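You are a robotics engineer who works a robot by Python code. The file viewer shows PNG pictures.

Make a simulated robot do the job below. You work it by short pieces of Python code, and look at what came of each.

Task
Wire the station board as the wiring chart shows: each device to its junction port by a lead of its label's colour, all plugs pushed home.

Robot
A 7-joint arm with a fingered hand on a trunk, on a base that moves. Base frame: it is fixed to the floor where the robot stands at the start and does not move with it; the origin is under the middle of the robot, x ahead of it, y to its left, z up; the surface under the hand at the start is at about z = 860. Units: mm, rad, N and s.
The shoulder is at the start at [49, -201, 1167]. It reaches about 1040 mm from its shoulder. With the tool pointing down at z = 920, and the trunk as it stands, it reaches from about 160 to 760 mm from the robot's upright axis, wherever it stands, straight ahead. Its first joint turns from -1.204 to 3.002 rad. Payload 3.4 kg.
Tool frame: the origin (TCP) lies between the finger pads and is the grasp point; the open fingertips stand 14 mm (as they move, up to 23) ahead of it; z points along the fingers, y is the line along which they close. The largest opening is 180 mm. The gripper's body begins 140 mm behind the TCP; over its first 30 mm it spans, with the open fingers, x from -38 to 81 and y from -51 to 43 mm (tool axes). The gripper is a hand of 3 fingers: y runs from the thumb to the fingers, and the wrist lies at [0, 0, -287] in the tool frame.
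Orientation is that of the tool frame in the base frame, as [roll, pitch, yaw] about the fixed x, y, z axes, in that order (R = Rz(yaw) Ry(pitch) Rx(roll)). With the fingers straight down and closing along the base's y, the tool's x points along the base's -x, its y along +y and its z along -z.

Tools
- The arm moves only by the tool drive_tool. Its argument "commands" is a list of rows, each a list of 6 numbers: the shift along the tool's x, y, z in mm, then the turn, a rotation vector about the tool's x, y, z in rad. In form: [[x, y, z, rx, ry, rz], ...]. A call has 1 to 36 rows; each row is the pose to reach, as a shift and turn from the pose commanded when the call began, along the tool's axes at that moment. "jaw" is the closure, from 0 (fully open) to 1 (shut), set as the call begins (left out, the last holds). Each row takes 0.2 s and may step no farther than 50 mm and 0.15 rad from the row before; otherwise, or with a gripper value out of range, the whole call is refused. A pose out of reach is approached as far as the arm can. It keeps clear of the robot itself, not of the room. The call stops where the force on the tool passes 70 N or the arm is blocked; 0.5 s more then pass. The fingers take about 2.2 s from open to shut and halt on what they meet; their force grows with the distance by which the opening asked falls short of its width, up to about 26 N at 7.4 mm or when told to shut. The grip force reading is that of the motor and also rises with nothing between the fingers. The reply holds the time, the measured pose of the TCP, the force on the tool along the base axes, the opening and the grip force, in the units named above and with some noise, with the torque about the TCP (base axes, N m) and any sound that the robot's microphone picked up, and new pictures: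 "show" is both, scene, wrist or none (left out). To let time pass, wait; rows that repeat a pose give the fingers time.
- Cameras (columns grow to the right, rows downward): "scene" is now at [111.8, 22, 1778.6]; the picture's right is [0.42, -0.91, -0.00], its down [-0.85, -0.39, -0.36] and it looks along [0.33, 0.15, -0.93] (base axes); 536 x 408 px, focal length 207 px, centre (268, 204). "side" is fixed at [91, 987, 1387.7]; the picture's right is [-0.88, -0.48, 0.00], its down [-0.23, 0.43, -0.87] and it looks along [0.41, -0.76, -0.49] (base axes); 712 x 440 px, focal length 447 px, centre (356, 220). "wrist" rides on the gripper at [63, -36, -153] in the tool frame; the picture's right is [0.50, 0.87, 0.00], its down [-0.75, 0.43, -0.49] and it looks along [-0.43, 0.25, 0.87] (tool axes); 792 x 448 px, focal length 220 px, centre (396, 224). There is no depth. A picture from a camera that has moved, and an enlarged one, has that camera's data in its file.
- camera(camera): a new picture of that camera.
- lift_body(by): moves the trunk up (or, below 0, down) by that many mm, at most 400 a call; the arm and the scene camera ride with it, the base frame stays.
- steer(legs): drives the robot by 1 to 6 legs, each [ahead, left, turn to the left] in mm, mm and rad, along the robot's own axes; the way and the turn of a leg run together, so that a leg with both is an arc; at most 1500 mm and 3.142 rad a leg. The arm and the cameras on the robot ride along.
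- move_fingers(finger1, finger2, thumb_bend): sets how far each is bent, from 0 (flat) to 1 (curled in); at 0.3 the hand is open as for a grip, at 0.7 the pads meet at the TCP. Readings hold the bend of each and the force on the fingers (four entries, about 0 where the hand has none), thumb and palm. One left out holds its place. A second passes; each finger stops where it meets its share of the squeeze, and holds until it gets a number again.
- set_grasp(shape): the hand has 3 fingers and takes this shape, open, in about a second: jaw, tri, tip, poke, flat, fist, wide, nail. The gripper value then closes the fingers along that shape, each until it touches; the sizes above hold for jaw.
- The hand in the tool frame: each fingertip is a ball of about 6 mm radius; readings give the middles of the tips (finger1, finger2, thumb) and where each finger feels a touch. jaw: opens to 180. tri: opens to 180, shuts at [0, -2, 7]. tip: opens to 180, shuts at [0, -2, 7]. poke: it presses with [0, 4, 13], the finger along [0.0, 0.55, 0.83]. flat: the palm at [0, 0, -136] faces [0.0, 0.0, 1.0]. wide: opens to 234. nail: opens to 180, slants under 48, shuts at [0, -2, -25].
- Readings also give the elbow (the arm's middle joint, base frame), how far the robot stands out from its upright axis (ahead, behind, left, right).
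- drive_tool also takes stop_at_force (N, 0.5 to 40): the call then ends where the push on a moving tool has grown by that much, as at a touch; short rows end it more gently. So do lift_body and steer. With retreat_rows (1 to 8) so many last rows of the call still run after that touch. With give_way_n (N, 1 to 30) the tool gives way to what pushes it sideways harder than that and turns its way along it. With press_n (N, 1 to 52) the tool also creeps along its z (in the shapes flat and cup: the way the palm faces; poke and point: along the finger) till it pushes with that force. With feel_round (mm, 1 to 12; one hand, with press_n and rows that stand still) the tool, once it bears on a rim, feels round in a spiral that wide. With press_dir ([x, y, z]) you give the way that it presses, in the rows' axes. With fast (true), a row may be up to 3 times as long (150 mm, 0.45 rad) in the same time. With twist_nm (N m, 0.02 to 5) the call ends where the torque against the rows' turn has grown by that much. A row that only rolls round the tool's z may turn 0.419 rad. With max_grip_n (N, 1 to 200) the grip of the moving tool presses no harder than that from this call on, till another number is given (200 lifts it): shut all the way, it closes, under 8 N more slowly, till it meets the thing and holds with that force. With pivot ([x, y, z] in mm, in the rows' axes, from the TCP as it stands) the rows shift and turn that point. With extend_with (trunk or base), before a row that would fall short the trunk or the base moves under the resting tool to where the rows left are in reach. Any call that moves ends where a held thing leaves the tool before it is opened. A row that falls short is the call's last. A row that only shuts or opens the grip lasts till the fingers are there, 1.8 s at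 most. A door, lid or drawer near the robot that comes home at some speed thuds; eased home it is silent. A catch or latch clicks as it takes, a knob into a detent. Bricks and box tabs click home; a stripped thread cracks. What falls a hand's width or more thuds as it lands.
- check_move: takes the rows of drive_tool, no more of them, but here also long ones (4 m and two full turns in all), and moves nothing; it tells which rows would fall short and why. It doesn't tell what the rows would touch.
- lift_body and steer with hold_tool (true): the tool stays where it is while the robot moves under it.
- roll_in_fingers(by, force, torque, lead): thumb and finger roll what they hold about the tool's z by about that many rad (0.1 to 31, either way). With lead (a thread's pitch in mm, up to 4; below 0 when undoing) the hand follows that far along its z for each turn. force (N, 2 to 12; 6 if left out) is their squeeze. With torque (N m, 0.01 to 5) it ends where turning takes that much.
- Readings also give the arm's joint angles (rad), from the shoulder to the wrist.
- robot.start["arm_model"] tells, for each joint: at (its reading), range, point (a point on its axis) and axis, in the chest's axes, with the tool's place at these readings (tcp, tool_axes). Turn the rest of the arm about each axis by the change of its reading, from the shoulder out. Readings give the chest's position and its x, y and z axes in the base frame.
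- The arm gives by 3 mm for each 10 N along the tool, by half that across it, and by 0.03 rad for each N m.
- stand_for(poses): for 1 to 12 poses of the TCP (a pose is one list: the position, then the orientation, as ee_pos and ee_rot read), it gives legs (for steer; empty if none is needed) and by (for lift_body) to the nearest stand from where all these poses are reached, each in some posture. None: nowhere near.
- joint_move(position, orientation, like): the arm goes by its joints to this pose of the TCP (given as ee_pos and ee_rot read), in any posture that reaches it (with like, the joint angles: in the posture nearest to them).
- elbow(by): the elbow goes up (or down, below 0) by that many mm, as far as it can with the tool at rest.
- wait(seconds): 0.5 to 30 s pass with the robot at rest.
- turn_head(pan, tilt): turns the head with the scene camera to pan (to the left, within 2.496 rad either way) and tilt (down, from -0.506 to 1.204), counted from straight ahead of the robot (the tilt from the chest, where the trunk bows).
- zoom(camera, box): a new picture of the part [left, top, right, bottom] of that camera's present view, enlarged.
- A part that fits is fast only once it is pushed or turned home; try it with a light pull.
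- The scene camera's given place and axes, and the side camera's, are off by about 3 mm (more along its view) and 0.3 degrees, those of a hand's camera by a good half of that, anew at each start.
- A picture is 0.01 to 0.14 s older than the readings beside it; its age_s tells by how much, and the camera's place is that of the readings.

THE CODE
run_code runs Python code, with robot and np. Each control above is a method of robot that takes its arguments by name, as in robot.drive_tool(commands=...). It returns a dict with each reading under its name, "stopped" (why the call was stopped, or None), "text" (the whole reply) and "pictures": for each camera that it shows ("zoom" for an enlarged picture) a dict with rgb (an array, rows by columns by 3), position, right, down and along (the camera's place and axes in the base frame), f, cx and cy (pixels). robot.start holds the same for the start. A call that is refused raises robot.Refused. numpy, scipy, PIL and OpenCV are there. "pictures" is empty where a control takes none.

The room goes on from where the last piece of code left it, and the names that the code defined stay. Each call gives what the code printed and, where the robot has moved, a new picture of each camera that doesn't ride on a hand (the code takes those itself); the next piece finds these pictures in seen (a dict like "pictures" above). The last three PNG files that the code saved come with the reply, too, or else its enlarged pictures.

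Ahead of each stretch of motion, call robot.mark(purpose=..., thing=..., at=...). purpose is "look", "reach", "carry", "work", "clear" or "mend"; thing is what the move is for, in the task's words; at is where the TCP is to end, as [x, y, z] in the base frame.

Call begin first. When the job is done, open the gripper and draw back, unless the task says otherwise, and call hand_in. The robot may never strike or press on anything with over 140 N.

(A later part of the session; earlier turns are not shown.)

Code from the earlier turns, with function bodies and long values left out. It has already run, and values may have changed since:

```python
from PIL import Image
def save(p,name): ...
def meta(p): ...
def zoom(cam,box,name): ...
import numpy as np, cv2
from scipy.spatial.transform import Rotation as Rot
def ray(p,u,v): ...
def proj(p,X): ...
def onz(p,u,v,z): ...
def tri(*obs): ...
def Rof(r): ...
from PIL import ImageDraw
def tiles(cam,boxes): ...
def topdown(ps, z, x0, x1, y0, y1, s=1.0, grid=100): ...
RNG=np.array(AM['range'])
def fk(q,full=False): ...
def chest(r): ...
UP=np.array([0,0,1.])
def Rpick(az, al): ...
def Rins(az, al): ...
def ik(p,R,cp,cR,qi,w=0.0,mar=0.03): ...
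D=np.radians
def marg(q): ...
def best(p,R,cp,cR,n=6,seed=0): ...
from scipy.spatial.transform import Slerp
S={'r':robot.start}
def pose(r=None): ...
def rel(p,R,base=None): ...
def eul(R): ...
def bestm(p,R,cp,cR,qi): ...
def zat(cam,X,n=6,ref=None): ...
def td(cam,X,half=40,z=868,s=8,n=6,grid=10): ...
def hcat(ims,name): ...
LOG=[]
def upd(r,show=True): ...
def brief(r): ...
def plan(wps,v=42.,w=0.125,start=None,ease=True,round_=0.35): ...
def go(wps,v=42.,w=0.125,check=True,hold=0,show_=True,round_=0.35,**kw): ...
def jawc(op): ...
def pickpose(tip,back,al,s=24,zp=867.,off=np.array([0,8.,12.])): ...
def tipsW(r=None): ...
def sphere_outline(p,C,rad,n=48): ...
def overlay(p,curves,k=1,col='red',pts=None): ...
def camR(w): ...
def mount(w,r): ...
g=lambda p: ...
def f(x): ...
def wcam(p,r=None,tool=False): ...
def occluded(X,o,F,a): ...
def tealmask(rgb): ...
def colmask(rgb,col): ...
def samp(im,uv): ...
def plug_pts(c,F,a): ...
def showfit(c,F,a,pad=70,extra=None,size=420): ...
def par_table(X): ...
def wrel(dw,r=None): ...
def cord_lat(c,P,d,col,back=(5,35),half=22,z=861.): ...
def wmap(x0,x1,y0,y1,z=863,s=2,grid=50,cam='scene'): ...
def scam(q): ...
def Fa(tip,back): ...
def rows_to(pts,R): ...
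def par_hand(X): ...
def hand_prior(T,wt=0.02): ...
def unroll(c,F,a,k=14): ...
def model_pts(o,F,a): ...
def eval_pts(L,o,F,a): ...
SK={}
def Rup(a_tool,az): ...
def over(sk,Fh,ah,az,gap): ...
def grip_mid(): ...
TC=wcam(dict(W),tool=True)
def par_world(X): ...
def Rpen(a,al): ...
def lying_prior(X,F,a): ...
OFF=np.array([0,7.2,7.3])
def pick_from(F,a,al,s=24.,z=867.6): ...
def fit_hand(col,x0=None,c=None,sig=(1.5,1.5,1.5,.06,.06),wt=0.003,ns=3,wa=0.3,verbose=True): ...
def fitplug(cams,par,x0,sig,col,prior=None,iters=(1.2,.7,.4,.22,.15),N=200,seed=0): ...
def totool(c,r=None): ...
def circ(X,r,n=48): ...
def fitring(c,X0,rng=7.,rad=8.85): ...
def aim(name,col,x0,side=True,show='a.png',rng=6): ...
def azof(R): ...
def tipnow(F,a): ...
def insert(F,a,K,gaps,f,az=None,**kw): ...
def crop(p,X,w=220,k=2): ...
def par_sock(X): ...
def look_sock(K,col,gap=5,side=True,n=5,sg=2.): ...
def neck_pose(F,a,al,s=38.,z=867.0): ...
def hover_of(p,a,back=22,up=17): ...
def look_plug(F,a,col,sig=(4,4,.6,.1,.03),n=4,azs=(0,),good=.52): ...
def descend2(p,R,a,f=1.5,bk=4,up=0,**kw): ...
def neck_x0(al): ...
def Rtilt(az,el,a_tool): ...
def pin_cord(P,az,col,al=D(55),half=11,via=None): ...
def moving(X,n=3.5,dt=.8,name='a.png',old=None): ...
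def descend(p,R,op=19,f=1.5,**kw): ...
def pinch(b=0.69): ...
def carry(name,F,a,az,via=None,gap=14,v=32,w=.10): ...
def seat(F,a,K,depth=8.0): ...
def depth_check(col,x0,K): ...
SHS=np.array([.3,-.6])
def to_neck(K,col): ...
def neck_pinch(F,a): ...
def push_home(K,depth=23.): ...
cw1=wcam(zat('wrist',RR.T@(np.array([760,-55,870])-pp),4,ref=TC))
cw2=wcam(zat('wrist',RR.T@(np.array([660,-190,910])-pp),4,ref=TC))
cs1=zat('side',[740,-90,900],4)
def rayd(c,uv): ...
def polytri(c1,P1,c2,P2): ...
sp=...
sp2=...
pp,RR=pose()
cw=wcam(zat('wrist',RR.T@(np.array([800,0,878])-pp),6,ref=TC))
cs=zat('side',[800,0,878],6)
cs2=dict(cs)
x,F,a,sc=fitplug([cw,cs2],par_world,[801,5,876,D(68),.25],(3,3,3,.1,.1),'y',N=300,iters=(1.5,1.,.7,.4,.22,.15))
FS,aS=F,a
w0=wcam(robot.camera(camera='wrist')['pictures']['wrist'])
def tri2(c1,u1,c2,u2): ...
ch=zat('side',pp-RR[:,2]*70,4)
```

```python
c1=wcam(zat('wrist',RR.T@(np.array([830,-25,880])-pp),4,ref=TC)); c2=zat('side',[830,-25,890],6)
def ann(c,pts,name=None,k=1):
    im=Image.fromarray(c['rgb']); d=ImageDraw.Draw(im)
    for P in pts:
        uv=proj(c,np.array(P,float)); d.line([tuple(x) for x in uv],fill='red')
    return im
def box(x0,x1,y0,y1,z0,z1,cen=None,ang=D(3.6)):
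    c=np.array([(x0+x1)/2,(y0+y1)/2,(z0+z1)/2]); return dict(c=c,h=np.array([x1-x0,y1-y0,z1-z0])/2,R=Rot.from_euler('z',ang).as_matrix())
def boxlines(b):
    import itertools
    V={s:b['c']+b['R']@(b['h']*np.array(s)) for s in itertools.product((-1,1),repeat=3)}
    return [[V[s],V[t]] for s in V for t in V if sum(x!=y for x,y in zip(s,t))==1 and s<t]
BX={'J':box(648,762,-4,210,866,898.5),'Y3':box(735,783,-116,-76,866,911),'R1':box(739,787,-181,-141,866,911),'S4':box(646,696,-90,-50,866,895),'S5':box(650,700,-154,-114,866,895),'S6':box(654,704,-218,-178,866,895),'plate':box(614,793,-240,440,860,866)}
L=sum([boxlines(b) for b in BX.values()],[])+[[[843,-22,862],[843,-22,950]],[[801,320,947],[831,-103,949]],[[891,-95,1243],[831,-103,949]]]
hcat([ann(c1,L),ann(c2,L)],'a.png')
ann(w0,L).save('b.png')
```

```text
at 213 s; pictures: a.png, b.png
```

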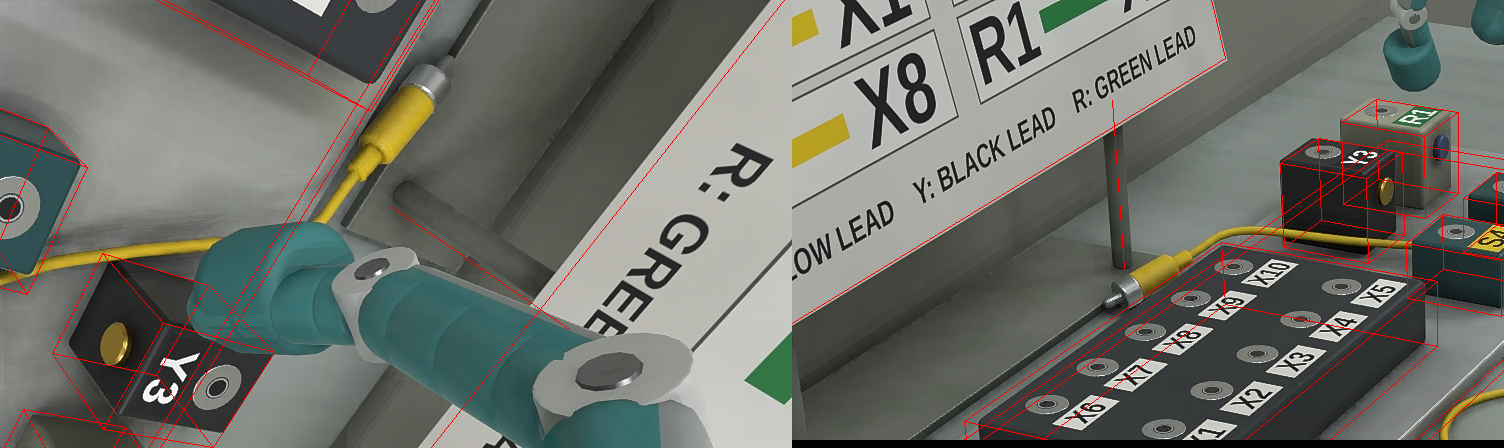

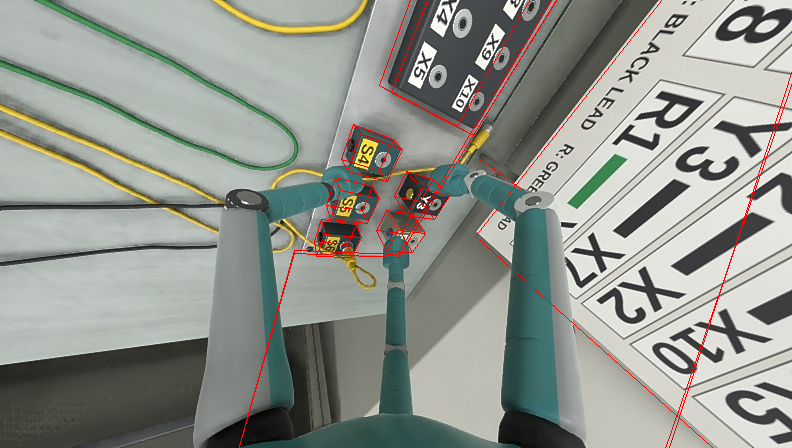

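```python
print(tri2(c1,(567,83),c2,(426,244)),tri2(c1,(404,194),c2,(327,264)))
BX['J']=box(657,762,-1,208,866,898.5); BX['plate']=box(614,790,-240,440,860,866)
def knuckle(r,rb=38,zb=-158,l1=88,l2=88):
    B=np.array([rb,zb]);T=np.array([r,7.]); d=np.linalg.norm(T-B); u=(T-B)/d; n=np.array([u[1],-u[0]]); aa=(l1*l1-l2*l2+d*d)/(2*d); return B+aa*u+np.sqrt(max(l1*l1-aa*aa,0))*n
print(knuckle(36),knuckle(13))
def handpts(r12,rt):
    P=[];nm=[]
    for name,u,r in (('f1',(.866,.5),r12),('f2',(-.866,.5),r12),('th',(0,-1),rt)):
        k=knuckle(r); T=np.array([r,7.]); dd=(T-k)/np.linalg.norm(T-k)
        seq=[(T,6),(T+dd*6.5,2)]+[(T+(k-T)*t,6+4*t) for t in np.linspace(.1,1,10)]+[(k+(np.array([38,-158])-k)*t,11) for t in np.linspace(.1,1,8)]
        for i,(q,rad) in enumerate(seq): P.append([u[0]*q[0],u[1]*q[0],q[1],rad]); nm.append(name+('tip' if i<2 else ''))
    for q,n in (([63,-36,-155,22],'cam'),([0,0,-185,55],'palm'),([0,0,-240,40],'wrist'),([0,0,-287,55],'wrist')): P.append(q); nm.append(n)
    return np.array(P,float),np.array(nm)
CH=[np.array(v,float) for v in ((831,-103,949),(801,320,947),(891,-95,1243))]
def dist_env(X,extra=()):
    out={}
    for k,b in BX.items():
        q=np.abs((X-b['c'])@b['R'])-b['h']; out[k]=np.linalg.norm(np.maximum(q,0),axis=1)+np.minimum(q.max(1),0)
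    e1=CH[1]-CH[0];e2=CH[2]-CH[0]; u=np.clip((X-CH[0])@e1/(e1@e1),0,1); v=np.clip((X-CH[0])@e2/(e2@e2),0,1); out['chart']=np.linalg.norm(X-CH[0]-u[:,None]*e1-v[:,None]*e2,axis=1)
    out['post']=np.linalg.norm(X-np.c_[846+0*X[:,0],-16+0*X[:,0],np.clip(X[:,2],860,1000)],axis=1)-6
    out['table']=X[:,2]-860; out['wall']=905-X[:,0]
    for k,K in extra: out['plug'+k]=np.linalg.norm(X-np.c_[K[0]+0*X[:,0],K[1]+0*X[:,0],np.clip(X[:,2],K[2],K[2]+36)],axis=1)-7
    return out
def clear(p,R,r12=14,rt=14,extra=(),n=4,skip=()):
    P,nm=handpts(r12,rt); X=p+P[:,:3]@R.T; res=[]
    for k,d in dist_env(X,extra).items():
        if k in skip: continue
        d=d-P[:,3]; i=np.argmin(d); res.append((round(float(d[i]),1),k,str(nm[i])))
    return sorted(res)[:n]
def Rroll(a,al,phi):
    d=-a; xx=np.cross(d,UP); xx/=np.linalg.norm(xx); up=np.cross(xx,d); up=Rot.from_rotvec(d*phi).apply(up)
    z=np.cos(al)*d-np.sin(al)*up; y=-np.sin(al)*d-np.cos(al)*up; return np.stack([np.cross(y,z),y,z],1)
for al in (35,40,45):
  for ph in (-15,-20,-25,-30,-35):
    R=Rroll(aS,D(al),D(ph)); p=FS+25*aS-R@OFF
    print(al,ph,clear(p,R,17,17,n=6))
```

```text
(array([764.73,  26.89, 926.28]), np.float64(40.287863704359864)) (array([840.89, -15.59, 866.08]), np.float64(2.2634173172628915))
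[ 67.6  -75.13] [ 53.14 -71.31]
35 -15 [(-2.5, 'plate', 'f2tip'), (3.5, 'table', 'f2tip'), (8.5, 'chart', 'f1'), (9.1, 'J', 'f2'), (14.1, 'post', 'f1'), (17.4, 'Y3', 'f2')]
35 -20 [(-3.7, 'plate', 'f2tip'), (2.3, 'table', 'f2tip'), (9.4, 'J', 'f2'), (9.7, 'chart', 'f1'), (14.6, 'post', 'f1'), (16.2, 'Y3', 'f2')]
35 -25 [(-4.8, 'plate', 'f2tip'), (1.2, 'table', 'f2tip'), (9.9, 'J', 'f2'), (10.6, 'chart', 'f1'), (15.2, 'post', 'f1'), (15.6, 'Y3', 'f2')]
35 -30 [(-5.9, 'plate', 'f2tip'), (0.1, 'table', 'f2tip'), (10.6, 'J', 'f2'), (12.6, 'chart', 'f1'), (15.6, 'Y3', 'f2'), (15.9, 'post', 'f1')]
35 -35 [(-6.9, 'plate', 'f2tip'), (-0.9, 'table', 'f2tip'), (11.3, 'J', 'f2'), (12.7, 'S4', 'f2'), (15.4, 'chart', 'f1'), (15.8, 'Y3', 'f2')]
40 -15 [(-2.4, 'plate', 'f2tip'), (3.6, 'table', 'f2tip'), (5.7, 'chart', 'f1'), (7.8, 'J', 'f2'), (14.1, 'post', 'f1'), (24.8, 'Y3', 'f2')]
40 -20 [(-3.6, 'plate', 'f2tip'), (2.4, 'table', 'f2tip'), (6.7, 'chart', 'f1'), (8.2, 'J', 'f2'), (14.7, 'post', 'f1'), (23.9, 'Y3', 'f2')]
40 -25 [(-4.7, 'plate', 'f2tip'), (1.3, 'table', 'f2tip'), (8.6, 'J', 'f2'), (9.1, 'chart', 'f1'), (15.3, 'post', 'f1'), (21.7, 'S4', 'f2')]
40 -30 [(-5.8, 'plate', 'f2tip'), (0.2, 'table', 'f2tip'), (9.3, 'J', 'f2'), (12.4, 'chart', 'f1'), (16.1, 'post', 'f1'), (17.7, 'S4', 'f2')]
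40 -35 [(-6.8, 'plate', 'f2tip'), (-0.8, 'table', 'f2tip'), (10.0, 'J', 'f2'), (14.3, 'S4', 'f2'), (15.7, 'chart', 'f1'), (17.0, 'post', 'f1tip')]
45 -15 [(-2.3, 'plate', 'f2tip'), (2.1, 'chart', 'f1'), (3.7, 'table', 'f2tip'), (6.5, 'J', 'f2'), (14.2, 'post', 'f1'), (31.8, 'Y3', 'f2')]
45 -20 [(-3.5, 'plate', 'f2tip'), (2.5, 'table', 'f2tip'), (4.7, 'chart', 'f1'), (6.7, 'J', 'f2'), (14.7, 'post', 'f1'), (29.4, 'S4', 'f2')]
45 -25 [(-4.6, 'plate', 'f2tip'), (1.4, 'table', 'f2tip'), (7.1, 'J', 'f2'), (8.5, 'chart', 'f1'), (15.5, 'post', 'f1'), (25.2, 'S4', 'f2')]
45 -30 [(-5.7, 'plate', 'f2tip'), (0.3, 'table', 'f2tip'), (7.6, 'J', 'f2'), (12.1, 'chart', 'f1'), (16.3, 'post', 'f1'), (20.3, 'S4', 'f2')]
45 -35 [(-6.7, 'plate', 'f2tip'), (-0.7, 'table', 'f2tip'), (8.3, 'J', 'f2'), (15.8, 'chart', 'f1'), (15.9, 'S4', 'f2'), (17.0, 'post', 'f1tip')]
at 213 s; pictures: none, as the robot has not moved
```

```python
idx=[i for i,l in enumerate(LOG) if 'snap' in l['text']]
print(idx,len(LOG))
for i in list(range(idx[0]-9,idx[0]+4))+list(range(len(LOG)-9,len(LOG))):
    l=LOG[i]; T=tipsW(l); K=SK['S6'] if i<idx[0]+5 else SK['X5']
    print(i,'t',l['time'],l['stopped'],'p-K',(np.array(l['ee_pos'])-K).round(1),'F',l['force'],'ff',l['finger forces'][:2],l['finger forces'][4],'bend',l['bend'],'\n    tips',l['fingertips'],'mid-K',((T[0]+T[1])/2-K).round(1),'th-K',(T[2]-K).round(1),'touch',l.get('touch'),'al %.1f az %.0f'%(np.degrees(np.arccos(-Rof(l)[2,2])),np.degrees(azof(Rof(l)))))
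```

```text
[52] 80
43 t 114.1 stopped in row 10: the force on the tool changed by as much as was asked; the commanded pose now lies on the row's line, as far along as the tool got p-K [-11.3  -1.7  34. ] F [0.6, 0.5, -1.1] ff [4.8, 4.7] 0.0 bend [0.66, 0.67, 0.66] 
    tips [[12.0, 9.3, 9.0], [-10.3, 6.8, 7.9], [0.8, -16.4, 8.0]] mid-K [ 0.2  0.  32.7] th-K [-19.   -0.8  17.4] touch [[7.9, 8.1, 9.2], [-6.2, 7.1, 9.2], None] al 39.6 az -176
44 t 119.0 None p-K [-12.1  -0.9  25.3] F [-0.7, 0.2, 5.7] ff [5.5, 5.7] 0.0 bend [0.65, 0.67, 0.66] 
    tips [[11.7, 9.4, 10.4], [-8.8, 8.7, 7.5], [0.8, -16.4, 8.0]] mid-K [ 0.4  1.5 24.2] th-K [-19.8   0.    8.7] touch [[8.1, 10.3, 8.6], [-5.9, 9.1, 9.0], None] al 39.7 az -176
45 t 119.3 None p-K [-12.1  -0.9  25.2] F [1.2, -1.0, 5.5] ff [5.5, 5.8] 0.1 bend [0.65, 0.67, 0.66] 
    tips [[11.7, 9.4, 10.4], [-8.8, 8.7, 7.5], [0.8, -16.4, 8.0]] mid-K [ 0.4  1.5 24.1] th-K [-19.8   0.    8.6] touch [[8.2, 10.0, 9.4], [-6.2, 8.8, 9.0], None] al 39.7 az -176
46 t 120.2 None p-K [-13.7  -0.4  23.7] F [-2.8, -0.1, 1.4] ff [2.7, 4.6] 0.0 bend [0.7, 0.71, 0.69] 
    tips [[6.6, 0.1, 7.5], [-6.5, -1.9, 5.1], [-0.4, -11.0, 8.3]] mid-K [-10.5   0.1  18.3] th-K [-17.   -0.5  10.3] touch [[5.2, 2.4, 14.6], [-3.3, 0.7, 12.9], None] al 39.3 az -176
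47 t 121.1 None p-K [-13.2  -0.9  24. ] F [0.1, 0.3, 0.3] ff [0.0, 0.0] 0.0 bend [0.63, 0.63, 0.69] 
    tips [[20.1, 11.0, 6.7], [-19.9, 9.8, 6.5], [-0.4, -11.0, 8.3]] mid-K [-1.   0.  25.5] th-K [-16.5  -1.   10.6] touch None al 39.3 az -176
48 t 122.3 None p-K [-13.4  -0.7  45.6] F [-0.9, 0.1, 0.2] ff [0.0, 0.1] 0.0 bend [0.63, 0.63, 0.64] 
    tips [[18.9, 10.4, 7.9], [-19.9, 9.8, 6.5], [0.5, -22.3, 7.1]] mid-K [-1.  -0.3 46.4] th-K [-26.3  -0.3  26.1] touch None al 39.2 az -176
49 t 123.4 None p-K [-4.1 -0.6 46.7] F [0.0, 0.0, -0.4] ff [0.0, 0.0] 0.0 bend [0.66, 0.66, 0.66] 
    tips [[14.8, 7.5, 7.6], [-14.4, 7.5, 6.9], [0.0, -16.4, 7.0]] mid-K [ 6.2  0.4 45.8] th-K [-12.5  -0.6  30.9] touch None al 39.2 az -176
50 t 124.7 None p-K [-3.5  0.1 47.4] F [-0.5, 0.4, 0.8] ff [4.6, 4.4] 0.1 bend [0.69, 0.69, 0.66] 
    tips [[7.5, 4.6, 7.2], [-8.2, 4.0, 6.4], [0.0, -16.4, 7.0]] mid-K [ 4.1  0.4 44.9] th-K [-11.8   0.1  31.6] touch [[3.9, 3.9, 6.4], [-4.3, 3.6, 7.2], None] al 39.3 az -176
51 t 129.8 None p-K [-6.1 -0.3 39.2] F [1.2, -1.3, 9.5] ff [4.5, 6.5] 0.0 bend [0.68, 0.68, 0.66] 
    tips [[7.6, 9.5, 7.4], [-8.4, 9.5, 6.9], [0.0, -16.4, 7.0]] mid-K [ 5.7  0.1 39.8] th-K [-14.3  -0.3  23.3] touch [[4.3, 7.4, 8.0], [-4.7, 6.9, 7.6], None] al 39.9 az -176
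52 t 134.4 None p-K [-13.2  -0.3  32.1] F [1.4, -0.4, 15.6] ff [7.0, 8.6] 0.0 bend [0.67, 0.67, 0.66] 
    tips [[8.3, 13.0, 6.9], [-9.8, 12.2, 7.0], [0.0, -16.4, 7.0]] mid-K [ 0.9 -0.1 34.9] th-K [-21.2  -0.2  16.2] touch [[4.1, 9.8, 9.2], [-5.8, 10.3, 8.4], None] al 40.4 az -176
53 t 139.6 None p-K [-2.9  0.3 43.1] F [-1.2, 0.2, -0.8] ff [1.8, 1.5] 1.9 bend [0.69, 0.69, 0.65] 
    tips [[6.5, 4.8, 5.2], [-8.4, 4.0, 7.7], [-0.7, -19.6, 8.6]] mid-K [ 4.6 -0.  40.9] th-K [-12.7  -0.4  24. ] touch [[2.6, 1.3, 5.0], [-4.5, 1.6, 4.6], [-0.7, -13.4, 11.4]] al 39.3 az -176
54 t 142.8 None p-K [-65.4 -19.8  97.9] F [-0.7, -0.7, -0.6] ff [0.1, 0.0] 0.0 bend [0.63, 0.62, 0.63] 
    tips [[20.0, 11.3, 7.7], [-19.6, 11.1, 6.1], [0.0, -24.3, 8.6]] mid-K [-52.4 -18.7  99.7] th-K [-78.8 -19.9  75.9] touch None al 39.4 az -176
55 t 145.5 None p-K [-87.  -81.4   4.8] F [-0.6, 0.7, 0.0] ff [0.1, 0.0] 0.0 bend [0.63, 0.62, 0.63] 
    tips [[20.0, 11.3, 7.7], [-20.4, 10.2, 6.8], [0.0, -24.3, 8.6]] mid-K [-80.5 -76.7  -5.4] th-K [-107.6  -96.9    4.1] touch None al 17.9 az -143
71 t 192.6 stopped in row 13: the force on the tool changed by as much as was asked; the commanded pose now lies on the row's line, as far along as the tool got p-K [-246.   -33.2  -22. ] F [0.8, 0.6, 1.5] ff [0.6, 0.5] 0.0 bend [0.66, 0.66, 0.66] 
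    tips [[12.7, 7.0, 7.0], [-14.5, 6.8, 6.5], [-0.4, -16.5, 7.4]] mid-K [-247.2  -33.2  -31.6] th-K [-256.8  -21.   -14.1] touch [[11.1, 10.2, 15.1], [-11.6, 10.4, 14.6], None] al 49.9 az 130
72 t 193.6 None p-K [-244.3  -34.3  -22.7] F [0.1, -1.2, 1.0] ff [4.2, 5.3] 0.1 bend [0.67, 0.67, 0.66] 
    tips [[11.1, 5.0, 9.7], [-12.0, 6.3, 8.8], [-0.4, -16.5, 7.4]] mid-K [-246.9  -32.   -32.9] th-K [-255.1  -22.1  -14.8] touch [[6.2, 4.4, 8.8], [-7.5, 5.6, 10.6], None] al 49.9 az 130
73 t 199.6 None p-K [-324.9   14.3   24.5] F [-0.4, -0.2, 0.3] ff [4.1, 4.2] 0.1 bend [0.67, 0.67, 0.66] 
    tips [[11.1, 5.0, 9.7], [-12.0, 6.3, 8.8], [-0.4, -16.5, 7.4]] mid-K [-327.8   15.9   14.2] th-K [-338.1   24.    32.2] touch [[5.6, 6.1, 9.6], [-6.4, 6.2, 9.1], None] al 49.2 az 142
74 t 203.8 None p-K [-11.5   5.   52.1] F [0.6, 0.0, -0.3] ff [4.1, 4.1] 0.1 bend [0.67, 0.67, 0.66] 
    tips [[11.1, 5.0, 9.7], [-12.0, 6.3, 8.8], [-0.4, -16.5, 7.4]] mid-K [-1.9  1.  49.1] th-K [-18.4   7.1  35.5] touch [[6.5, 5.4, 9.6], [-6.9, 5.7, 8.8], None] al 42.4 az 160
75 t 206.3 None p-K [-12.9   5.1  27.6] F [-0.1, 0.3, 2.5] ff [4.0, 3.6] 0.0 bend [0.68, 0.67, 0.66] 
    tips [[10.1, 3.3, 7.9], [-11.4, 7.0, 8.8], [-0.4, -16.5, 7.4]] mid-K [-4.2  1.1 25.5] th-K [-19.1   6.4  10.7] touch [[6.3, 4.2, 7.5], [-7.6, 6.9, 9.9], None] al 45.5 az 160
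76 t 208.4 None p-K [-6.   3.3 44.4] F [0.1, 0.3, -0.2] ff [0.0, 0.1] 0.0 bend [0.65, 0.65, 0.65] 
    tips [[15.4, 9.3, 7.1], [-15.7, 9.8, 7.0], [0.1, -18.2, 6.9]] mid-K [ 5.  -0.8 46.3] th-K [-13.5   5.6  26.6] touch None al 45.4 az 160
77 t 209.3 None p-K [-1.4 -3.6 47.1] F [-0.9, -0.1, -0.2] ff [0.0, 0.0] 0.0 bend [0.65, 0.65, 0.65] 
    tips [[15.4, 9.3, 7.1], [-15.7, 9.8, 7.0], [0.1, -18.2, 6.9]] mid-K [ 9.6 -7.7 49. ] th-K [-8.9 -1.3 29.3] touch None al 45.6 az 160
78 t 210.3 None p-K [-1.6 -3.5 46.9] F [-0.5, -0.3, -0.6] ff [0.0, 0.1] 0.1 bend [0.7, 0.7, 0.65] 
    tips [[5.3, 1.8, 5.9], [-6.2, 2.5, 5.7], [0.1, -18.2, 6.9]] mid-K [ 3.5 -5.9 44.4] th-K [-9.1 -1.2 29.1] touch None al 45.5 az 160
79 t 213.0 None p-K [-29.3 -96.4  84.1] F [0.6, 0.3, 0.4] ff [0.1, 0.0] 0.0 bend [0.57, 0.57, 0.57] 
    tips [[31.2, 18.3, 6.4], [-31.8, 18.1, 7.4], [-0.5, -36.3, 7.4]] mid-K [ -9.9 -97.4  85.6] th-K [-59.  -95.9  62. ] touch None al 25.1 az 178
at 213 s; pictures: none, as the robot has not moved
```

```python
for al in (30,33,36,40):
  for ph in (-6,-10,-13,-16):
    R=Rroll(aS,D(al),D(ph)); p=FS+26*aS-R@OFF
    P,nm=handpts(16.5,16.5); X=p+P[:,:3]@R.T; de=dist_env(X)
    print(al,ph,{g:round(float((de['chart']-P[:,3])[nm==g].min()),1) for g in('f1','th','cam','palm')},clear(p,R,16.5,16.5,n=4,skip=('chart',)), 'cam',(p+R@[63,-36,-153]).round())
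```

```text
30 -6 {'f1': 12.7, 'th': 16.5, 'cam': 4.7, 'palm': 45.1} [(0.0, 'plate', 'f2tip'), (6.0, 'table', 'f2tip'), (10.0, 'J', 'f2'), (12.4, 'Y3', 'f2')] cam [ 820.  -97. 1024.]
30 -10 {'f1': 13.1, 'th': 20.5, 'cam': 12.5, 'palm': 50.9} [(-0.9, 'plate', 'f2tip'), (5.1, 'table', 'f2tip'), (10.1, 'J', 'f2'), (10.9, 'Y3', 'f2')] cam [ 812.  -93. 1027.]
30 -13 {'f1': 12.9, 'th': 23.6, 'cam': 18.5, 'palm': 55.2} [(-1.6, 'plate', 'f2tip'), (4.4, 'table', 'f2tip'), (10.0, 'Y3', 'f2'), (10.2, 'J', 'f2')] cam [ 806.  -90. 1029.]
30 -16 {'f1': 12.7, 'th': 26.7, 'cam': 24.6, 'palm': 59.6} [(-2.3, 'plate', 'f2tip'), (3.7, 'table', 'f2tip'), (9.4, 'Y3', 'f2'), (10.4, 'J', 'f2')] cam [ 800.  -87. 1031.]
33 -6 {'f1': 9.7, 'th': 15.0, 'cam': 2.5, 'palm': 43.2} [(0.1, 'plate', 'f2tip'), (6.1, 'table', 'f2tip'), (9.7, 'J', 'f2'), (14.4, 'post', 'f1')] cam [ 822.  -90. 1028.]
33 -10 {'f1': 10.3, 'th': 19.1, 'cam': 10.7, 'palm': 49.8} [(-0.9, 'plate', 'f2tip'), (5.1, 'table', 'f2tip'), (9.8, 'J', 'f2'), (14.6, 'post', 'f1')] cam [ 814.  -86. 1031.]
33 -13 {'f1': 10.2, 'th': 22.2, 'cam': 17.0, 'palm': 54.6} [(-1.6, 'plate', 'f2tip'), (4.4, 'table', 'f2tip'), (9.9, 'J', 'f2'), (14.5, 'Y3', 'f2')] cam [ 808.  -82. 1033.]
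33 -16 {'f1': 10.5, 'th': 25.3, 'cam': 23.3, 'palm': 59.4} [(-2.3, 'plate', 'f2tip'), (3.7, 'table', 'f2tip'), (10.0, 'J', 'f2'), (13.7, 'Y3', 'f2')] cam [ 802.  -79. 1035.]
36 -6 {'f1': 7.2, 'th': 13.2, 'cam': 0.1, 'palm': 41.5} [(0.1, 'plate', 'f2tip'), (6.1, 'table', 'f2tip'), (9.3, 'J', 'f2'), (14.4, 'post', 'f1')] cam [ 825.  -83. 1032.]
36 -10 {'f1': 7.4, 'th': 17.7, 'cam': 8.7, 'palm': 48.6} [(-0.8, 'plate', 'f2tip'), (5.2, 'table', 'f2tip'), (9.4, 'J', 'f2'), (14.5, 'post', 'f1')] cam [ 817.  -78. 1035.]
36 -13 {'f1': 7.7, 'th': 20.8, 'cam': 15.2, 'palm': 53.8} [(-1.5, 'plate', 'f2tip'), (4.5, 'table', 'f2tip'), (9.5, 'J', 'f2'), (14.7, 'post', 'f1')] cam [ 810.  -75. 1037.]
36 -16 {'f1': 8.6, 'th': 24.0, 'cam': 21.7, 'palm': 58.9} [(-2.2, 'plate', 'f2tip'), (3.8, 'table', 'f2tip'), (9.6, 'J', 'f2'), (14.9, 'post', 'f1')] cam [ 804.  -71. 1038.]
40 -6 {'f1': 3.3, 'th': 10.9, 'cam': -3.3, 'palm': 38.9} [(0.2, 'plate', 'f2tip'), (6.2, 'table', 'f2tip'), (8.5, 'J', 'f2'), (14.3, 'post', 'f1')] cam [ 829.  -73. 1036.]
40 -10 {'f1': 4.0, 'th': 15.5, 'cam': 5.6, 'palm': 46.6} [(-0.7, 'plate', 'f2tip'), (5.3, 'table', 'f2tip'), (8.4, 'J', 'f2'), (14.5, 'post', 'f1')] cam [ 820.  -68. 1039.]
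40 -13 {'f1': 5.2, 'th': 19.1, 'cam': 12.4, 'palm': 52.2} [(-1.4, 'plate', 'f2tip'), (4.6, 'table', 'f2tip'), (8.5, 'J', 'f2'), (14.7, 'post', 'f1')] cam [ 813.  -64. 1041.]
40 -16 {'f1': 6.2, 'th': 22.3, 'cam': 19.3, 'palm': 57.7} [(-2.1, 'plate', 'f2tip'), (3.9, 'table', 'f2tip'), (8.6, 'J', 'f2'), (15.0, 'post', 'f1')] cam [ 806.  -61. 1042.]
at 213 s; pictures: none, as the robot has not moved
```

```python
Rg=Rroll(aS,D(33),D(-13)); pg=FS+26*aS-Rg@OFF
hov=pg+Rg@np.array([2,-8,-24.])
print(pg,hov,clear(hov,Rg,22,22,n=5))
pp,RR=pose(); Rm=Slerp([0,1],Rot.from_matrix([RR,Rg]))([.6,.97]).as_matrix()
wps=[(np.array([715,-45,965.]),Rm[0]),(hov+[-28,-6,26],Rm[1]),(hov,Rg)]
pl=plan(wps,v=34,w=.11)
for i,(q,Q) in enumerate(pl): print(i,q.round(),clear(q,Q,max(22,36-5*i),max(22,36-5*i),extra=[('S6',SK['S6']+[0,0,35])],n=2))
print(robot.check_move(commands=[[float(x) for x in rel(*q)] for q in pl]+[[float(x) for x in rel(pg,Rg)]])['text'])
r=S['r']; cp=np.array(r['chest position']); cR=np.array(r['chest axes']).T
print(ik(pg,Rg,cp,cR,np.array(r['joint angles']),w=.5),RNG)
```

```text
[804.34  -2.42 883.97] [798.03 -10.5  907.19] [(6.2, 'chart', 'f1'), (10.8, 'J', 'f2'), (17.8, 'post', 'f1tip'), (18.8, 'plate', 'f2tip'), (21.8, 'Y3', 'f2')]
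0 [662. -73. 983.] [(61.0, 'S4', 'thtip'), (76.1, 'S5', 'thtip')]
1 [667. -70. 981.] [(61.7, 'S4', 'thtip'), (77.3, 'S5', 'f2tip')]
2 [672. -68. 980.] [(62.9, 'S4', 'thtip'), (75.5, 'S5', 'f2tip')]
3 [677. -65. 978.] [(63.5, 'S4', 'thtip'), (71.9, 'Y3', 'f2tip')]
4 [681. -63. 977.] [(62.8, 'S4', 'thtip'), (67.5, 'Y3', 'f2tip')]
5 [686. -60. 975.] [(62.2, 'S4', 'thtip'), (63.3, 'Y3', 'f2tip')]
6 [691. -58. 973.] [(59.4, 'Y3', 'f2tip'), (60.0, 'S4', 'f2tip')]
7 [696. -55. 972.] [(55.7, 'Y3', 'f2tip'), (57.3, 'S4', 'f2tip')]
8 [701. -53. 970.] [(52.3, 'Y3', 'f2tip'), (54.9, 'S4', 'f2tip')]
9 [705. -50. 968.] [(49.3, 'Y3', 'f2tip'), (52.8, 'S4', 'f2tip')]
10 [710. -48. 967.] [(46.5, 'Y3', 'f2tip'), (50.7, 'S4', 'f2tip')]
11 [716. -45. 964.] [(43.6, 'Y3', 'f2tip'), (48.6, 'S4', 'f2tip')]
12 [723. -41. 961.] [(39.9, 'Y3', 'f2tip'), (45.9, 'S4', 'f2tip')]
13 [731. -37. 956.] [(37.7, 'Y3', 'f2tip'), (44.2, 'S4', 'f2tip')]
14 [738. -33. 952.] [(37.1, 'Y3', 'f2'), (44.4, 'S4', 'f2tip')]
15 [746. -29. 947.] [(36.7, 'Y3', 'f2'), (40.0, 'J', 'f2tip')]
16 [754. -25. 943.] [(32.9, 'J', 'f2tip'), (36.7, 'Y3', 'f2')]
17 [762. -21. 938.] [(26.0, 'J', 'f2tip'), (37.1, 'chart', 'f1')]
18 [773. -16. 930.] [(16.2, 'J', 'f2tip'), (27.5, 'chart', 'f1')]
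19 [791. -12. 914.] [(8.3, 'J', 'f2tip'), (12.2, 'chart', 'f1')]
20 [798. -11. 907.] [(6.2, 'chart', 'f1'), (10.8, 'J', 'f2')]
every row is in reach
fingertips at the last pose, as now bent (base frame): [[832.0, -25.0, 874.0], [775.0, -3.0, 860.0], [810.0, 27.0, 901.0]]
(array([ 1.24,  0.53, -1.7 ,  1.4 ,  1.38, -0.5 ,  2.73]), np.float64(0.0023156147006438304)) [[-1.15  2.97]
 [-0.4   2.57]
 [-2.57  2.57]
 [ 0.03  2.51]
 [-2.86  2.86]
 [-2.01  2.01]
 [-3.    3.  ]]
at 213 s; pictures: scene, side
```

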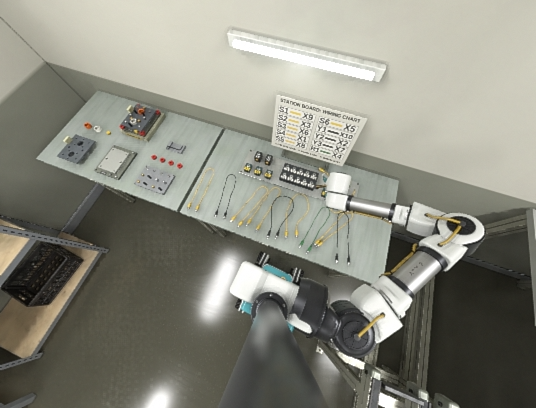

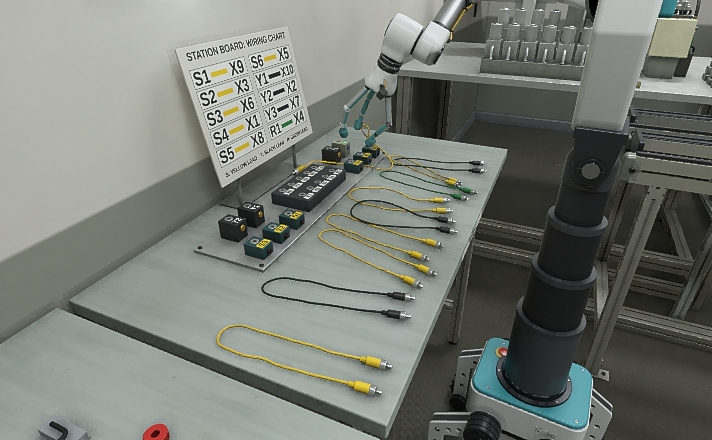

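```python
hov=pg+Rg@np.array([0,-7,-24.])
Rm=Slerp([0,1],Rot.from_matrix([RR,Rg]))([.55,.88]).as_matrix()
wps=[(np.array([735,-42,958.]),Rm[0]),(hov+[-16,-10,18],Rm[1]),(hov,Rg)]
pl=plan(wps,v=16,w=.135)
print(len(pl),min(clear(q,Q,max(20,36-5*i),max(20,36-5*i),n=1) for i,(q,Q) in enumerate(pl)))
robot.mark(purpose='mend',thing='yellow lead plug for X5',at=[float(v) for v in pg])
r=go(wps,v=16,w=.135,jaw=jawc(28),max_grip_n=10)
pp,RR=pose(); print(pp-hov)
cw=wcam(zat('wrist',RR.T@(FS+16*aS-pp),4,ref=TC)); cs=zat('side',[800,0,878],6)
cs2=dict(cs); cs2['position']=cs['position']-SHS[0]*np.array(cs['right'])-SHS[1]*np.array(cs['down'])
x,F,a,sc=fitplug([cw,cs2],par_world,[810.1,5,871.3,D(66),D(15.5)],(2,2,1.5,.05,.05),'y',N=300)
print(x[:3],np.degrees(x[3:]),sc,'s26',F+26*a)
hcat([showfit(cw,F,a,size=500,pad=200),showfit(cs2,F,a,size=500,pad=300)],'a.png')
save(robot.camera(camera='wrist')['pictures']['wrist'],'b.png')
```

```text
17 [(9.1, 'chart', 'f1')]
t 217.6 stop: None | p [795.2, -12.5, 905.1] F [0.4, -0.1, -1.6] M [0.03, 0.04, -0.01] open 28.7 grip 0.0 
   ff [0.1, 0.0, 0.0, 0.0, 0.1, 0.0] tips [[17.6, 10.3, 7.0], [-18.6, 10.3, 7.3], [-0.5, -19.8, 7.5]] q [1.311, 0.592, -1.747, 1.511, 1.347, -0.504, 2.829]
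   >> ["joints allow a turn about the tool's z of: [0.175, -5.76]"]
[-0.87 -1.92 -1.01]
[809.56   5.55 871.81] [67.42 15.2 ] 1.1641318369293816 s26 [805.86  -3.36 874.43]
at 218 s; pictures: scene, side, a.png, b.png
```

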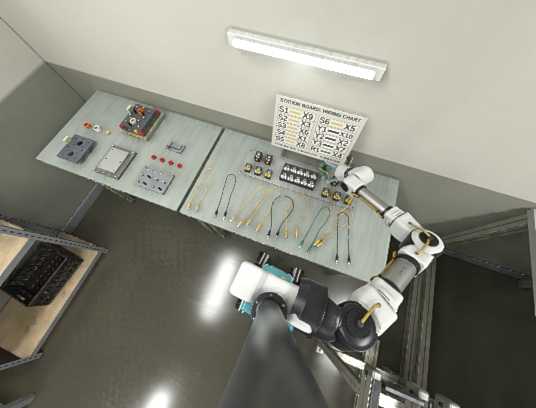

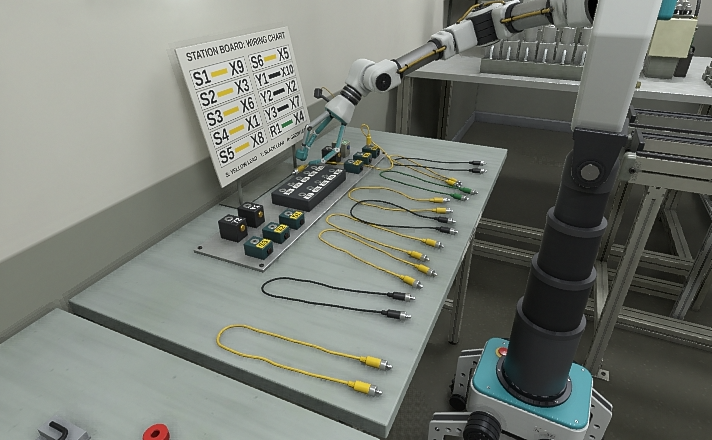

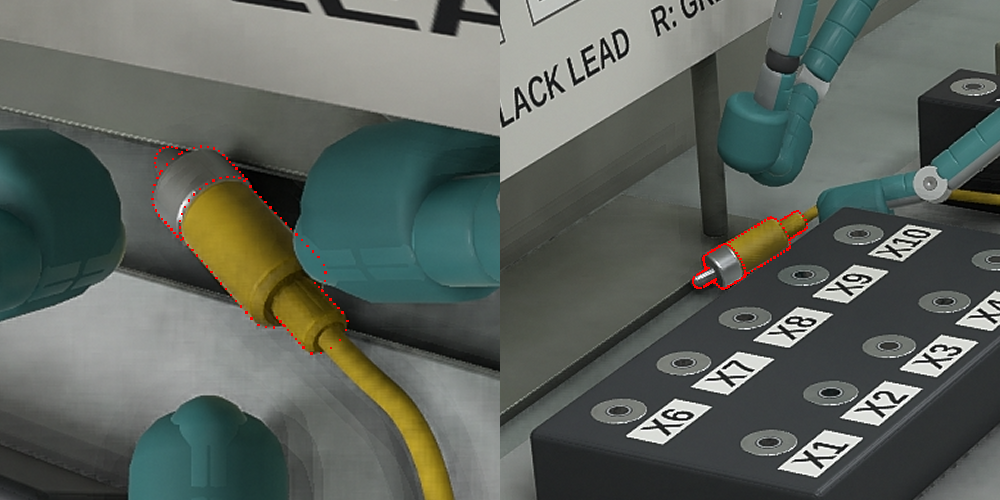

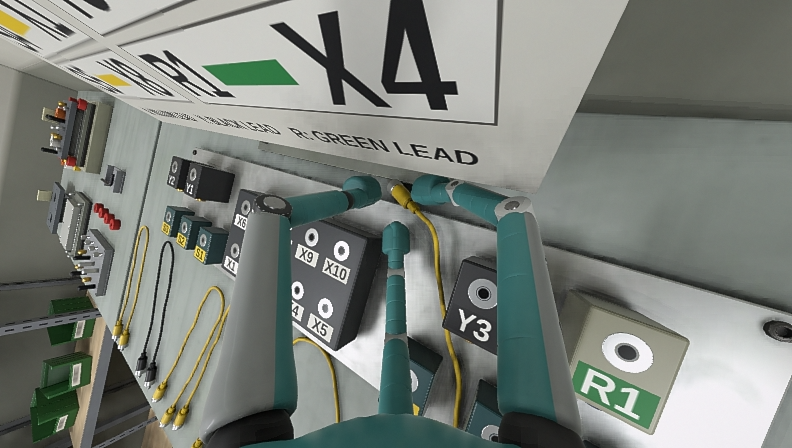

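```python
FS,aS=F,a
Rg=Rroll(aS,D(33),D(-12)); pg=FS+26*aS-Rg@OFF
pp,RR=pose(); m=pg+Rg@np.array([0,-4,-7.])
pts=[pp+(m-pp)*k for k in(.3,.65,1)]+[m+(pg-m)*k for k in(.45,.8,1)]
Rs=Slerp([0,1],Rot.from_matrix([RR,Rg]))([.4,.8,1,1,1,1]).as_matrix()
r=upd(robot.drive_tool(commands=[[float(x) for x in rel(q,Q)] for q,Q in zip(pts,Rs)],jaw=jawc(19),stop_at_force=3))
pp,RR=pose(); print(pp-pg,r.get('touch'))
cw=wcam(zat('wrist',RR.T@(FS+16*aS-pp),5,ref=TC)); cs=zat('side',[800,0,878],6)
cs2=dict(cs); cs2['position']=cs['position']-SHS[0]*np.array(cs['right'])-SHS[1]*np.array(cs['down'])
x,F,a,sc=fitplug([cw,cs2],par_world,[809.6,5.5,871.8,D(67),D(15.3)],(1.5,1.5,1.,.05,.05),'y',N=300)
print(x[:3],np.degrees(x[3:]),sc,'s26 in tool',RR.T@(F+26*a-pp),'axis',RR.T@a)
hcat([showfit(cw,F,a,size=500,pad=200),showfit(cs2,F,a,size=500,pad=200)],'a.png')
```

```text
t 219.2 stop: None | p [803.3, -3.1, 886.7] F [-0.4, -0.3, 2.3] M [-0.01, 0.04, 0.03] open 19.6 grip 0.1 
   ff [0.0, 2.5, 0.1, 0.1, 0.0, 0.0] tips [[13.1, 7.7, 6.9], [-12.5, 6.4, 8.1], [0.1, -15.9, 6.6]] q [1.279, 0.538, -1.728, 1.417, 1.443, -0.489, 2.709]
   >> ['touch: [-, [-18.7, 14.6, 7.8], -]', "joints allow a turn about the tool's z of: [0.349, -5.585]"]
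[-0.81 -0.95  2.24] [None, [-18.7, 14.6, 7.8], None]
[809.39   4.58 872.11] [67.73 13.99] 1.0622488972542867 s26 in tool [0.18 8.57 9.07] axis [ 0.    0.56 -0.83]
at 219 s; pictures: scene, side, a.png
```

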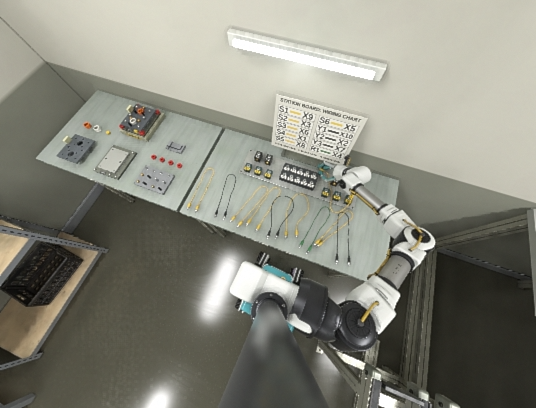

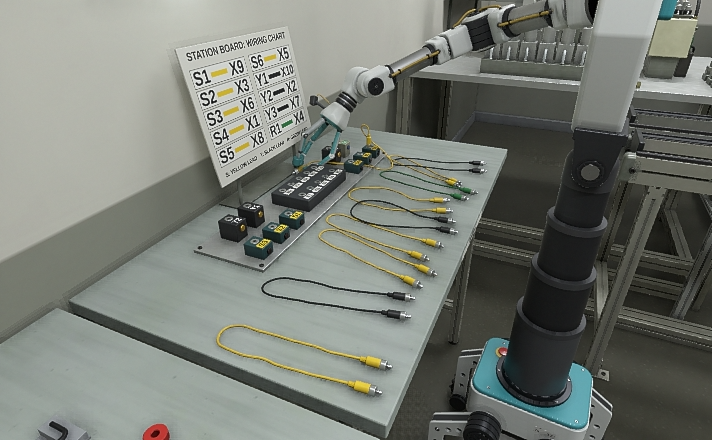

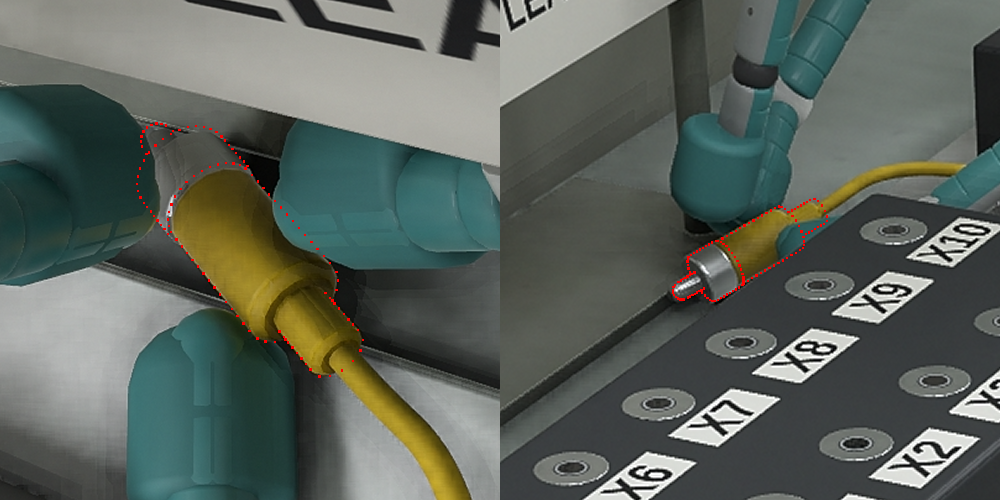

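```python
pp,RR=pose(); T=tipsW(); print(pp+RR@np.array(S['r']['touch'][1]),T)
Q=Rot.from_rotvec(-aS*D(3.2)).as_matrix(); R2=Q@RR; p2=T[1]+Q@(pp-T[1])-UP*0.6
print(clear(p2,R2,16,16,n=5),(p2+R2@np.array(S['r']['fingertips'][0]))-T[0])
Rh=Slerp([0,1],Rot.from_matrix([RR,R2]))([.5]).as_matrix()[0]
r=upd(robot.drive_tool(commands=[[float(v) for v in rel((pp+p2)/2,Rh)],[float(v) for v in rel(p2,R2)]],stop_at_force=5))
r=upd(robot.move_fingers(finger1=.69,finger2=.69))
xh,Fh,ah,c=fit_hand('y',x0=[0,7,8,0,D(34)])
hcat([showfit(c,Fh,ah,size=500,pad=200)],'a.png')
```

```text
[787.07  -3.46 867.72] [[816.94  -9.23 879.3 ]
 [793.93   0.84 874.07]
 [807.79  12.59 892.19]]
[(1.0, 'plate', 'f2tip'), (7.0, 'table', 'f2tip'), (8.6, 'chart', 'cam'), (10.2, 'J', 'f2'), (14.8, 'Y3', 'f2')] [ 0.08 -0.43 -1.96]
t 220.6 stop: None | p [803.8, -1.3, 885.2] F [0.8, -0.4, 2.8] M [0.02, 0.01, 0.01] open 19.9 grip 0.1 
   ff [0.1, 3.6, 0.0, 0.0, 0.0, 0.1] tips [[13.1, 7.7, 6.9], [-11.9, 7.0, 7.2], [0.1, -15.9, 6.6]] q [1.276, 0.524, -1.695, 1.374, 1.555, -0.529, 2.634]
   >> ['touch: [-, [-9.8, 10.3, 12.9], -]', "joints allow a turn about the tool's z of: [0.349, -5.585]"]
t 221.6 stop: None | p [803.3, -2.4, 885.6] F [0.4, -0.3, 3.7] M [0.02, 0.04, 0.02] open 9.5 grip 5.9 
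   ff [5.0, 6.4, 0.1, 0.0, 0.0, 0.1] tips [[10.5, 6.4, 9.4], [-9.9, 4.1, 9.5], [0.1, -15.9, 6.6]] q [1.276, 0.525, -1.696, 1.375, 1.553, -0.531, 2.635]
   >> ['mean force: [-0.33, -0.52, 2.53]', 'touch: [[6.5, 7.2, 9.3], [-8.0, 5.5, 10.5], -]']
hand fit [ 0.77  5.94 12.33] yaw/al [-3.29 33.96] s_pinch 26.0 high 2.2 sc 0.528 tip [ -1.15 -12.75  40.07] others [([-3.3, 34.0], 0.527), ([-4.1, 31.5], 0.526)]
at 222 s; pictures: scene, side, a.png
```

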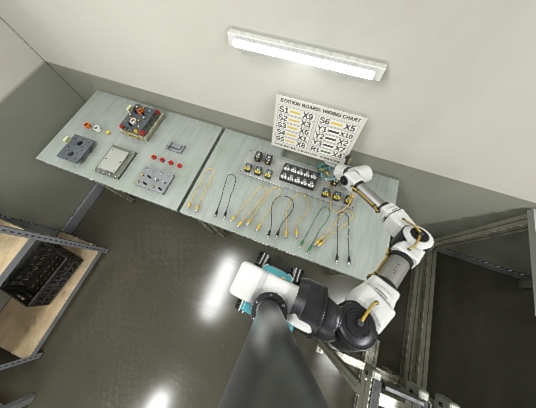

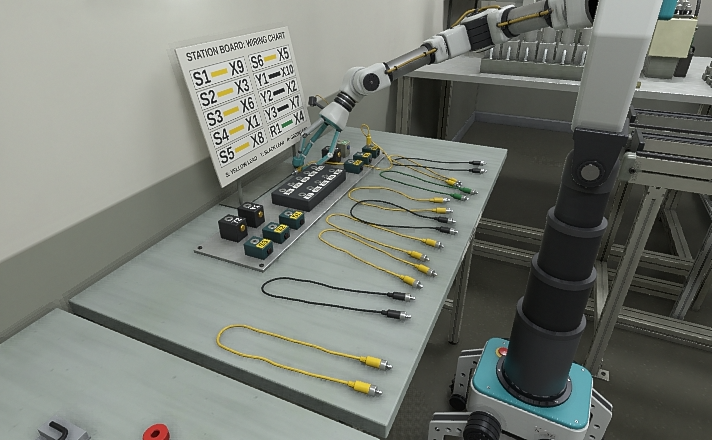

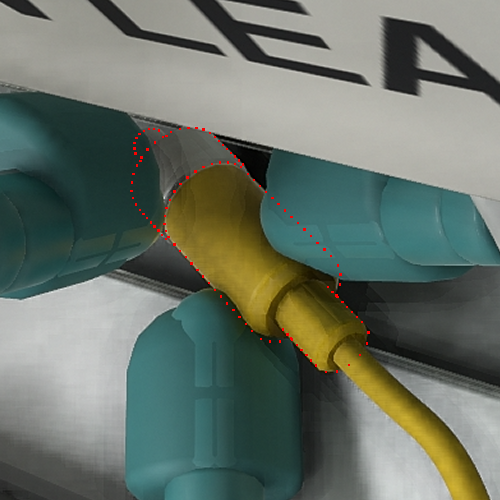

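```python
pp,RR=pose()
dl=np.array([-9,-14,12.])
print(clear(pp+dl,RR,12,16,n=4))
r=upd(robot.drive_tool(commands=[wrel([0,-.5,2]),wrel([-1,-3,5.5]),wrel([-4,-8,9]),wrel(dl)]))
xh,Fh,ah,c=fit_hand('y',x0=xh)
hcat([showfit(c,Fh,ah,size=500,pad=200)],'a.png')
```

```text
[(13.9, 'chart', 'f1'), (14.0, 'Y3', 'f2'), (14.9, 'plate', 'f2tip'), (17.1, 'J', 'f2')]
t 222.9 stop: None | p [794.7, -15.2, 895.9] F [-0.3, 0.2, -0.5] M [0.0, -0.02, 0.02] open 10.9 grip 4.1 
   ff [4.0, 3.9, 0.1, 0.1, 0.0, 0.1] tips [[7.7, 8.3, 7.9], [-13.6, 6.6, 10.3], [0.1, -15.9, 6.6]] q [1.306, 0.578, -1.724, 1.447, 1.543, -0.522, 2.669]
   >> ['touch: [[4.8, 8.5, 9.7], [-8.6, 7.9, 10.7], -]', "joints allow a turn about the tool's z of: [0.349, -5.585]"]
hand fit [-1.66  8.8  13.19] yaw/al [ 3.99 31.57] s_pinch 26.9 high 3.3 sc 0.467 tip [ 0.67 -8.7  41.66] others [([3.9, 31.3], 0.464), ([3.8, 30.9], 0.46)]
at 223 s; pictures: scene, side, a.png
```

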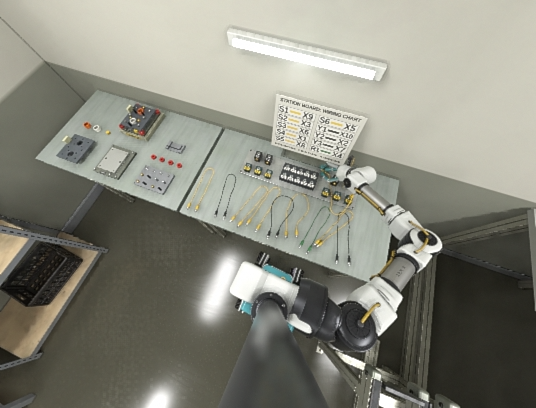

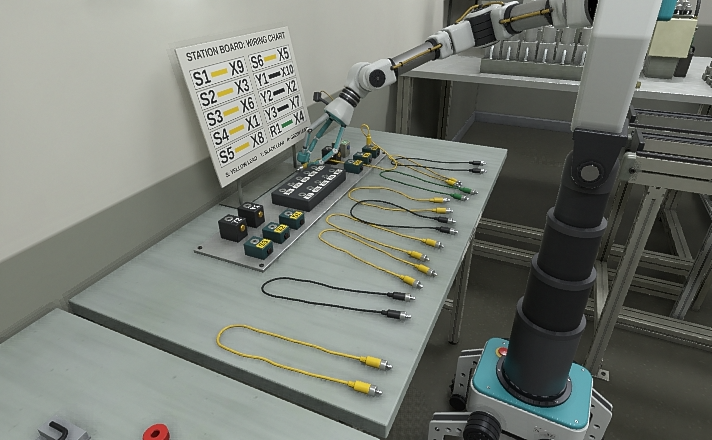

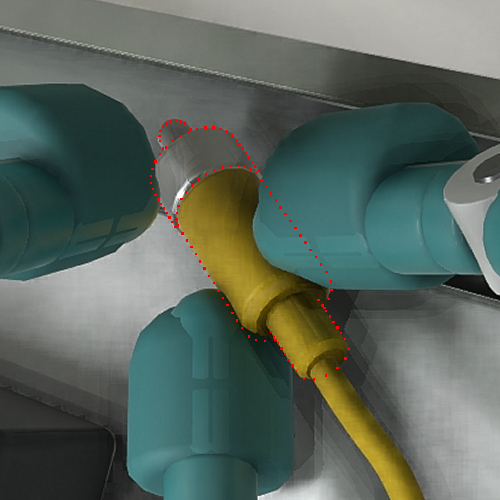

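```python
pp,RR=pose(); aw=RR@ah; print('axis',aw,'s26',pp+RR@(Fh+26*ah),'elev',np.degrees(np.arcsin(-RR[2,2])))
azp=np.arctan2(-aw[1],-aw[0]); print(np.degrees(azp))
for el in (44,46,48):
  for P in ([791,-17],[788,-14],[785,-14],[790,-12]):
    R=Rpick(azp,D(el)); p=np.array([*P,874.])-R@OFF; print(el,P,clear(p,R,16,16,n=4,skip=('plate','table')))
```

```text
axis [-0.44 -0.86  0.28] s26 [795.27 -15.13 880.68] elev 47.68720504342648
62.99165620757264
44 [791, -17] [(5.9, 'Y3', 'f1'), (11.0, 'J', 'f2tip'), (18.2, 'S4', 'f2'), (20.4, 'chart', 'cam')]
44 [788, -14] [(3.7, 'Y3', 'f1'), (6.9, 'J', 'f2tip'), (16.2, 'S4', 'f2'), (21.6, 'chart', 'cam')]
44 [785, -14] [(1.6, 'Y3', 'f1'), (5.6, 'J', 'f2tip'), (14.3, 'S4', 'f2'), (24.3, 'chart', 'cam')]
44 [790, -12] [(5.4, 'Y3', 'f1'), (6.5, 'J', 'f2tip'), (17.7, 'S4', 'f2'), (19.0, 'chart', 'cam')]
46 [791, -17] [(8.2, 'Y3', 'f1'), (11.0, 'J', 'f2tip'), (16.9, 'chart', 'cam'), (20.4, 'S4', 'f2')]
46 [788, -14] [(6.2, 'Y3', 'f1'), (6.9, 'J', 'f2tip'), (18.4, 'chart', 'cam'), (18.5, 'S4', 'f2')]
46 [785, -14] [(3.9, 'Y3', 'f1'), (5.6, 'J', 'f2tip'), (16.7, 'S4', 'f2'), (21.1, 'chart', 'cam')]
46 [790, -12] [(6.6, 'J', 'f2tip'), (7.7, 'Y3', 'f1'), (15.9, 'chart', 'cam'), (20.0, 'S4', 'f2')]
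48 [791, -17] [(10.6, 'Y3', 'f1'), (11.0, 'J', 'f2tip'), (13.5, 'chart', 'cam'), (22.7, 'S4', 'f2')]
48 [788, -14] [(6.9, 'J', 'f2tip'), (7.9, 'Y3', 'f1'), (15.3, 'chart', 'cam'), (20.9, 'S4', 'f2')]
48 [785, -14] [(5.0, 'Y3', 'f1'), (5.6, 'J', 'f2tip'), (18.2, 'chart', 'cam'), (19.1, 'S4', 'f2')]
48 [790, -12] [(6.6, 'J', 'f2tip'), (10.0, 'Y3', 'f1'), (13.0, 'chart', 'cam'), (22.2, 'S4', 'f2')]
at 223 s; pictures: none, as the robot has not moved
```

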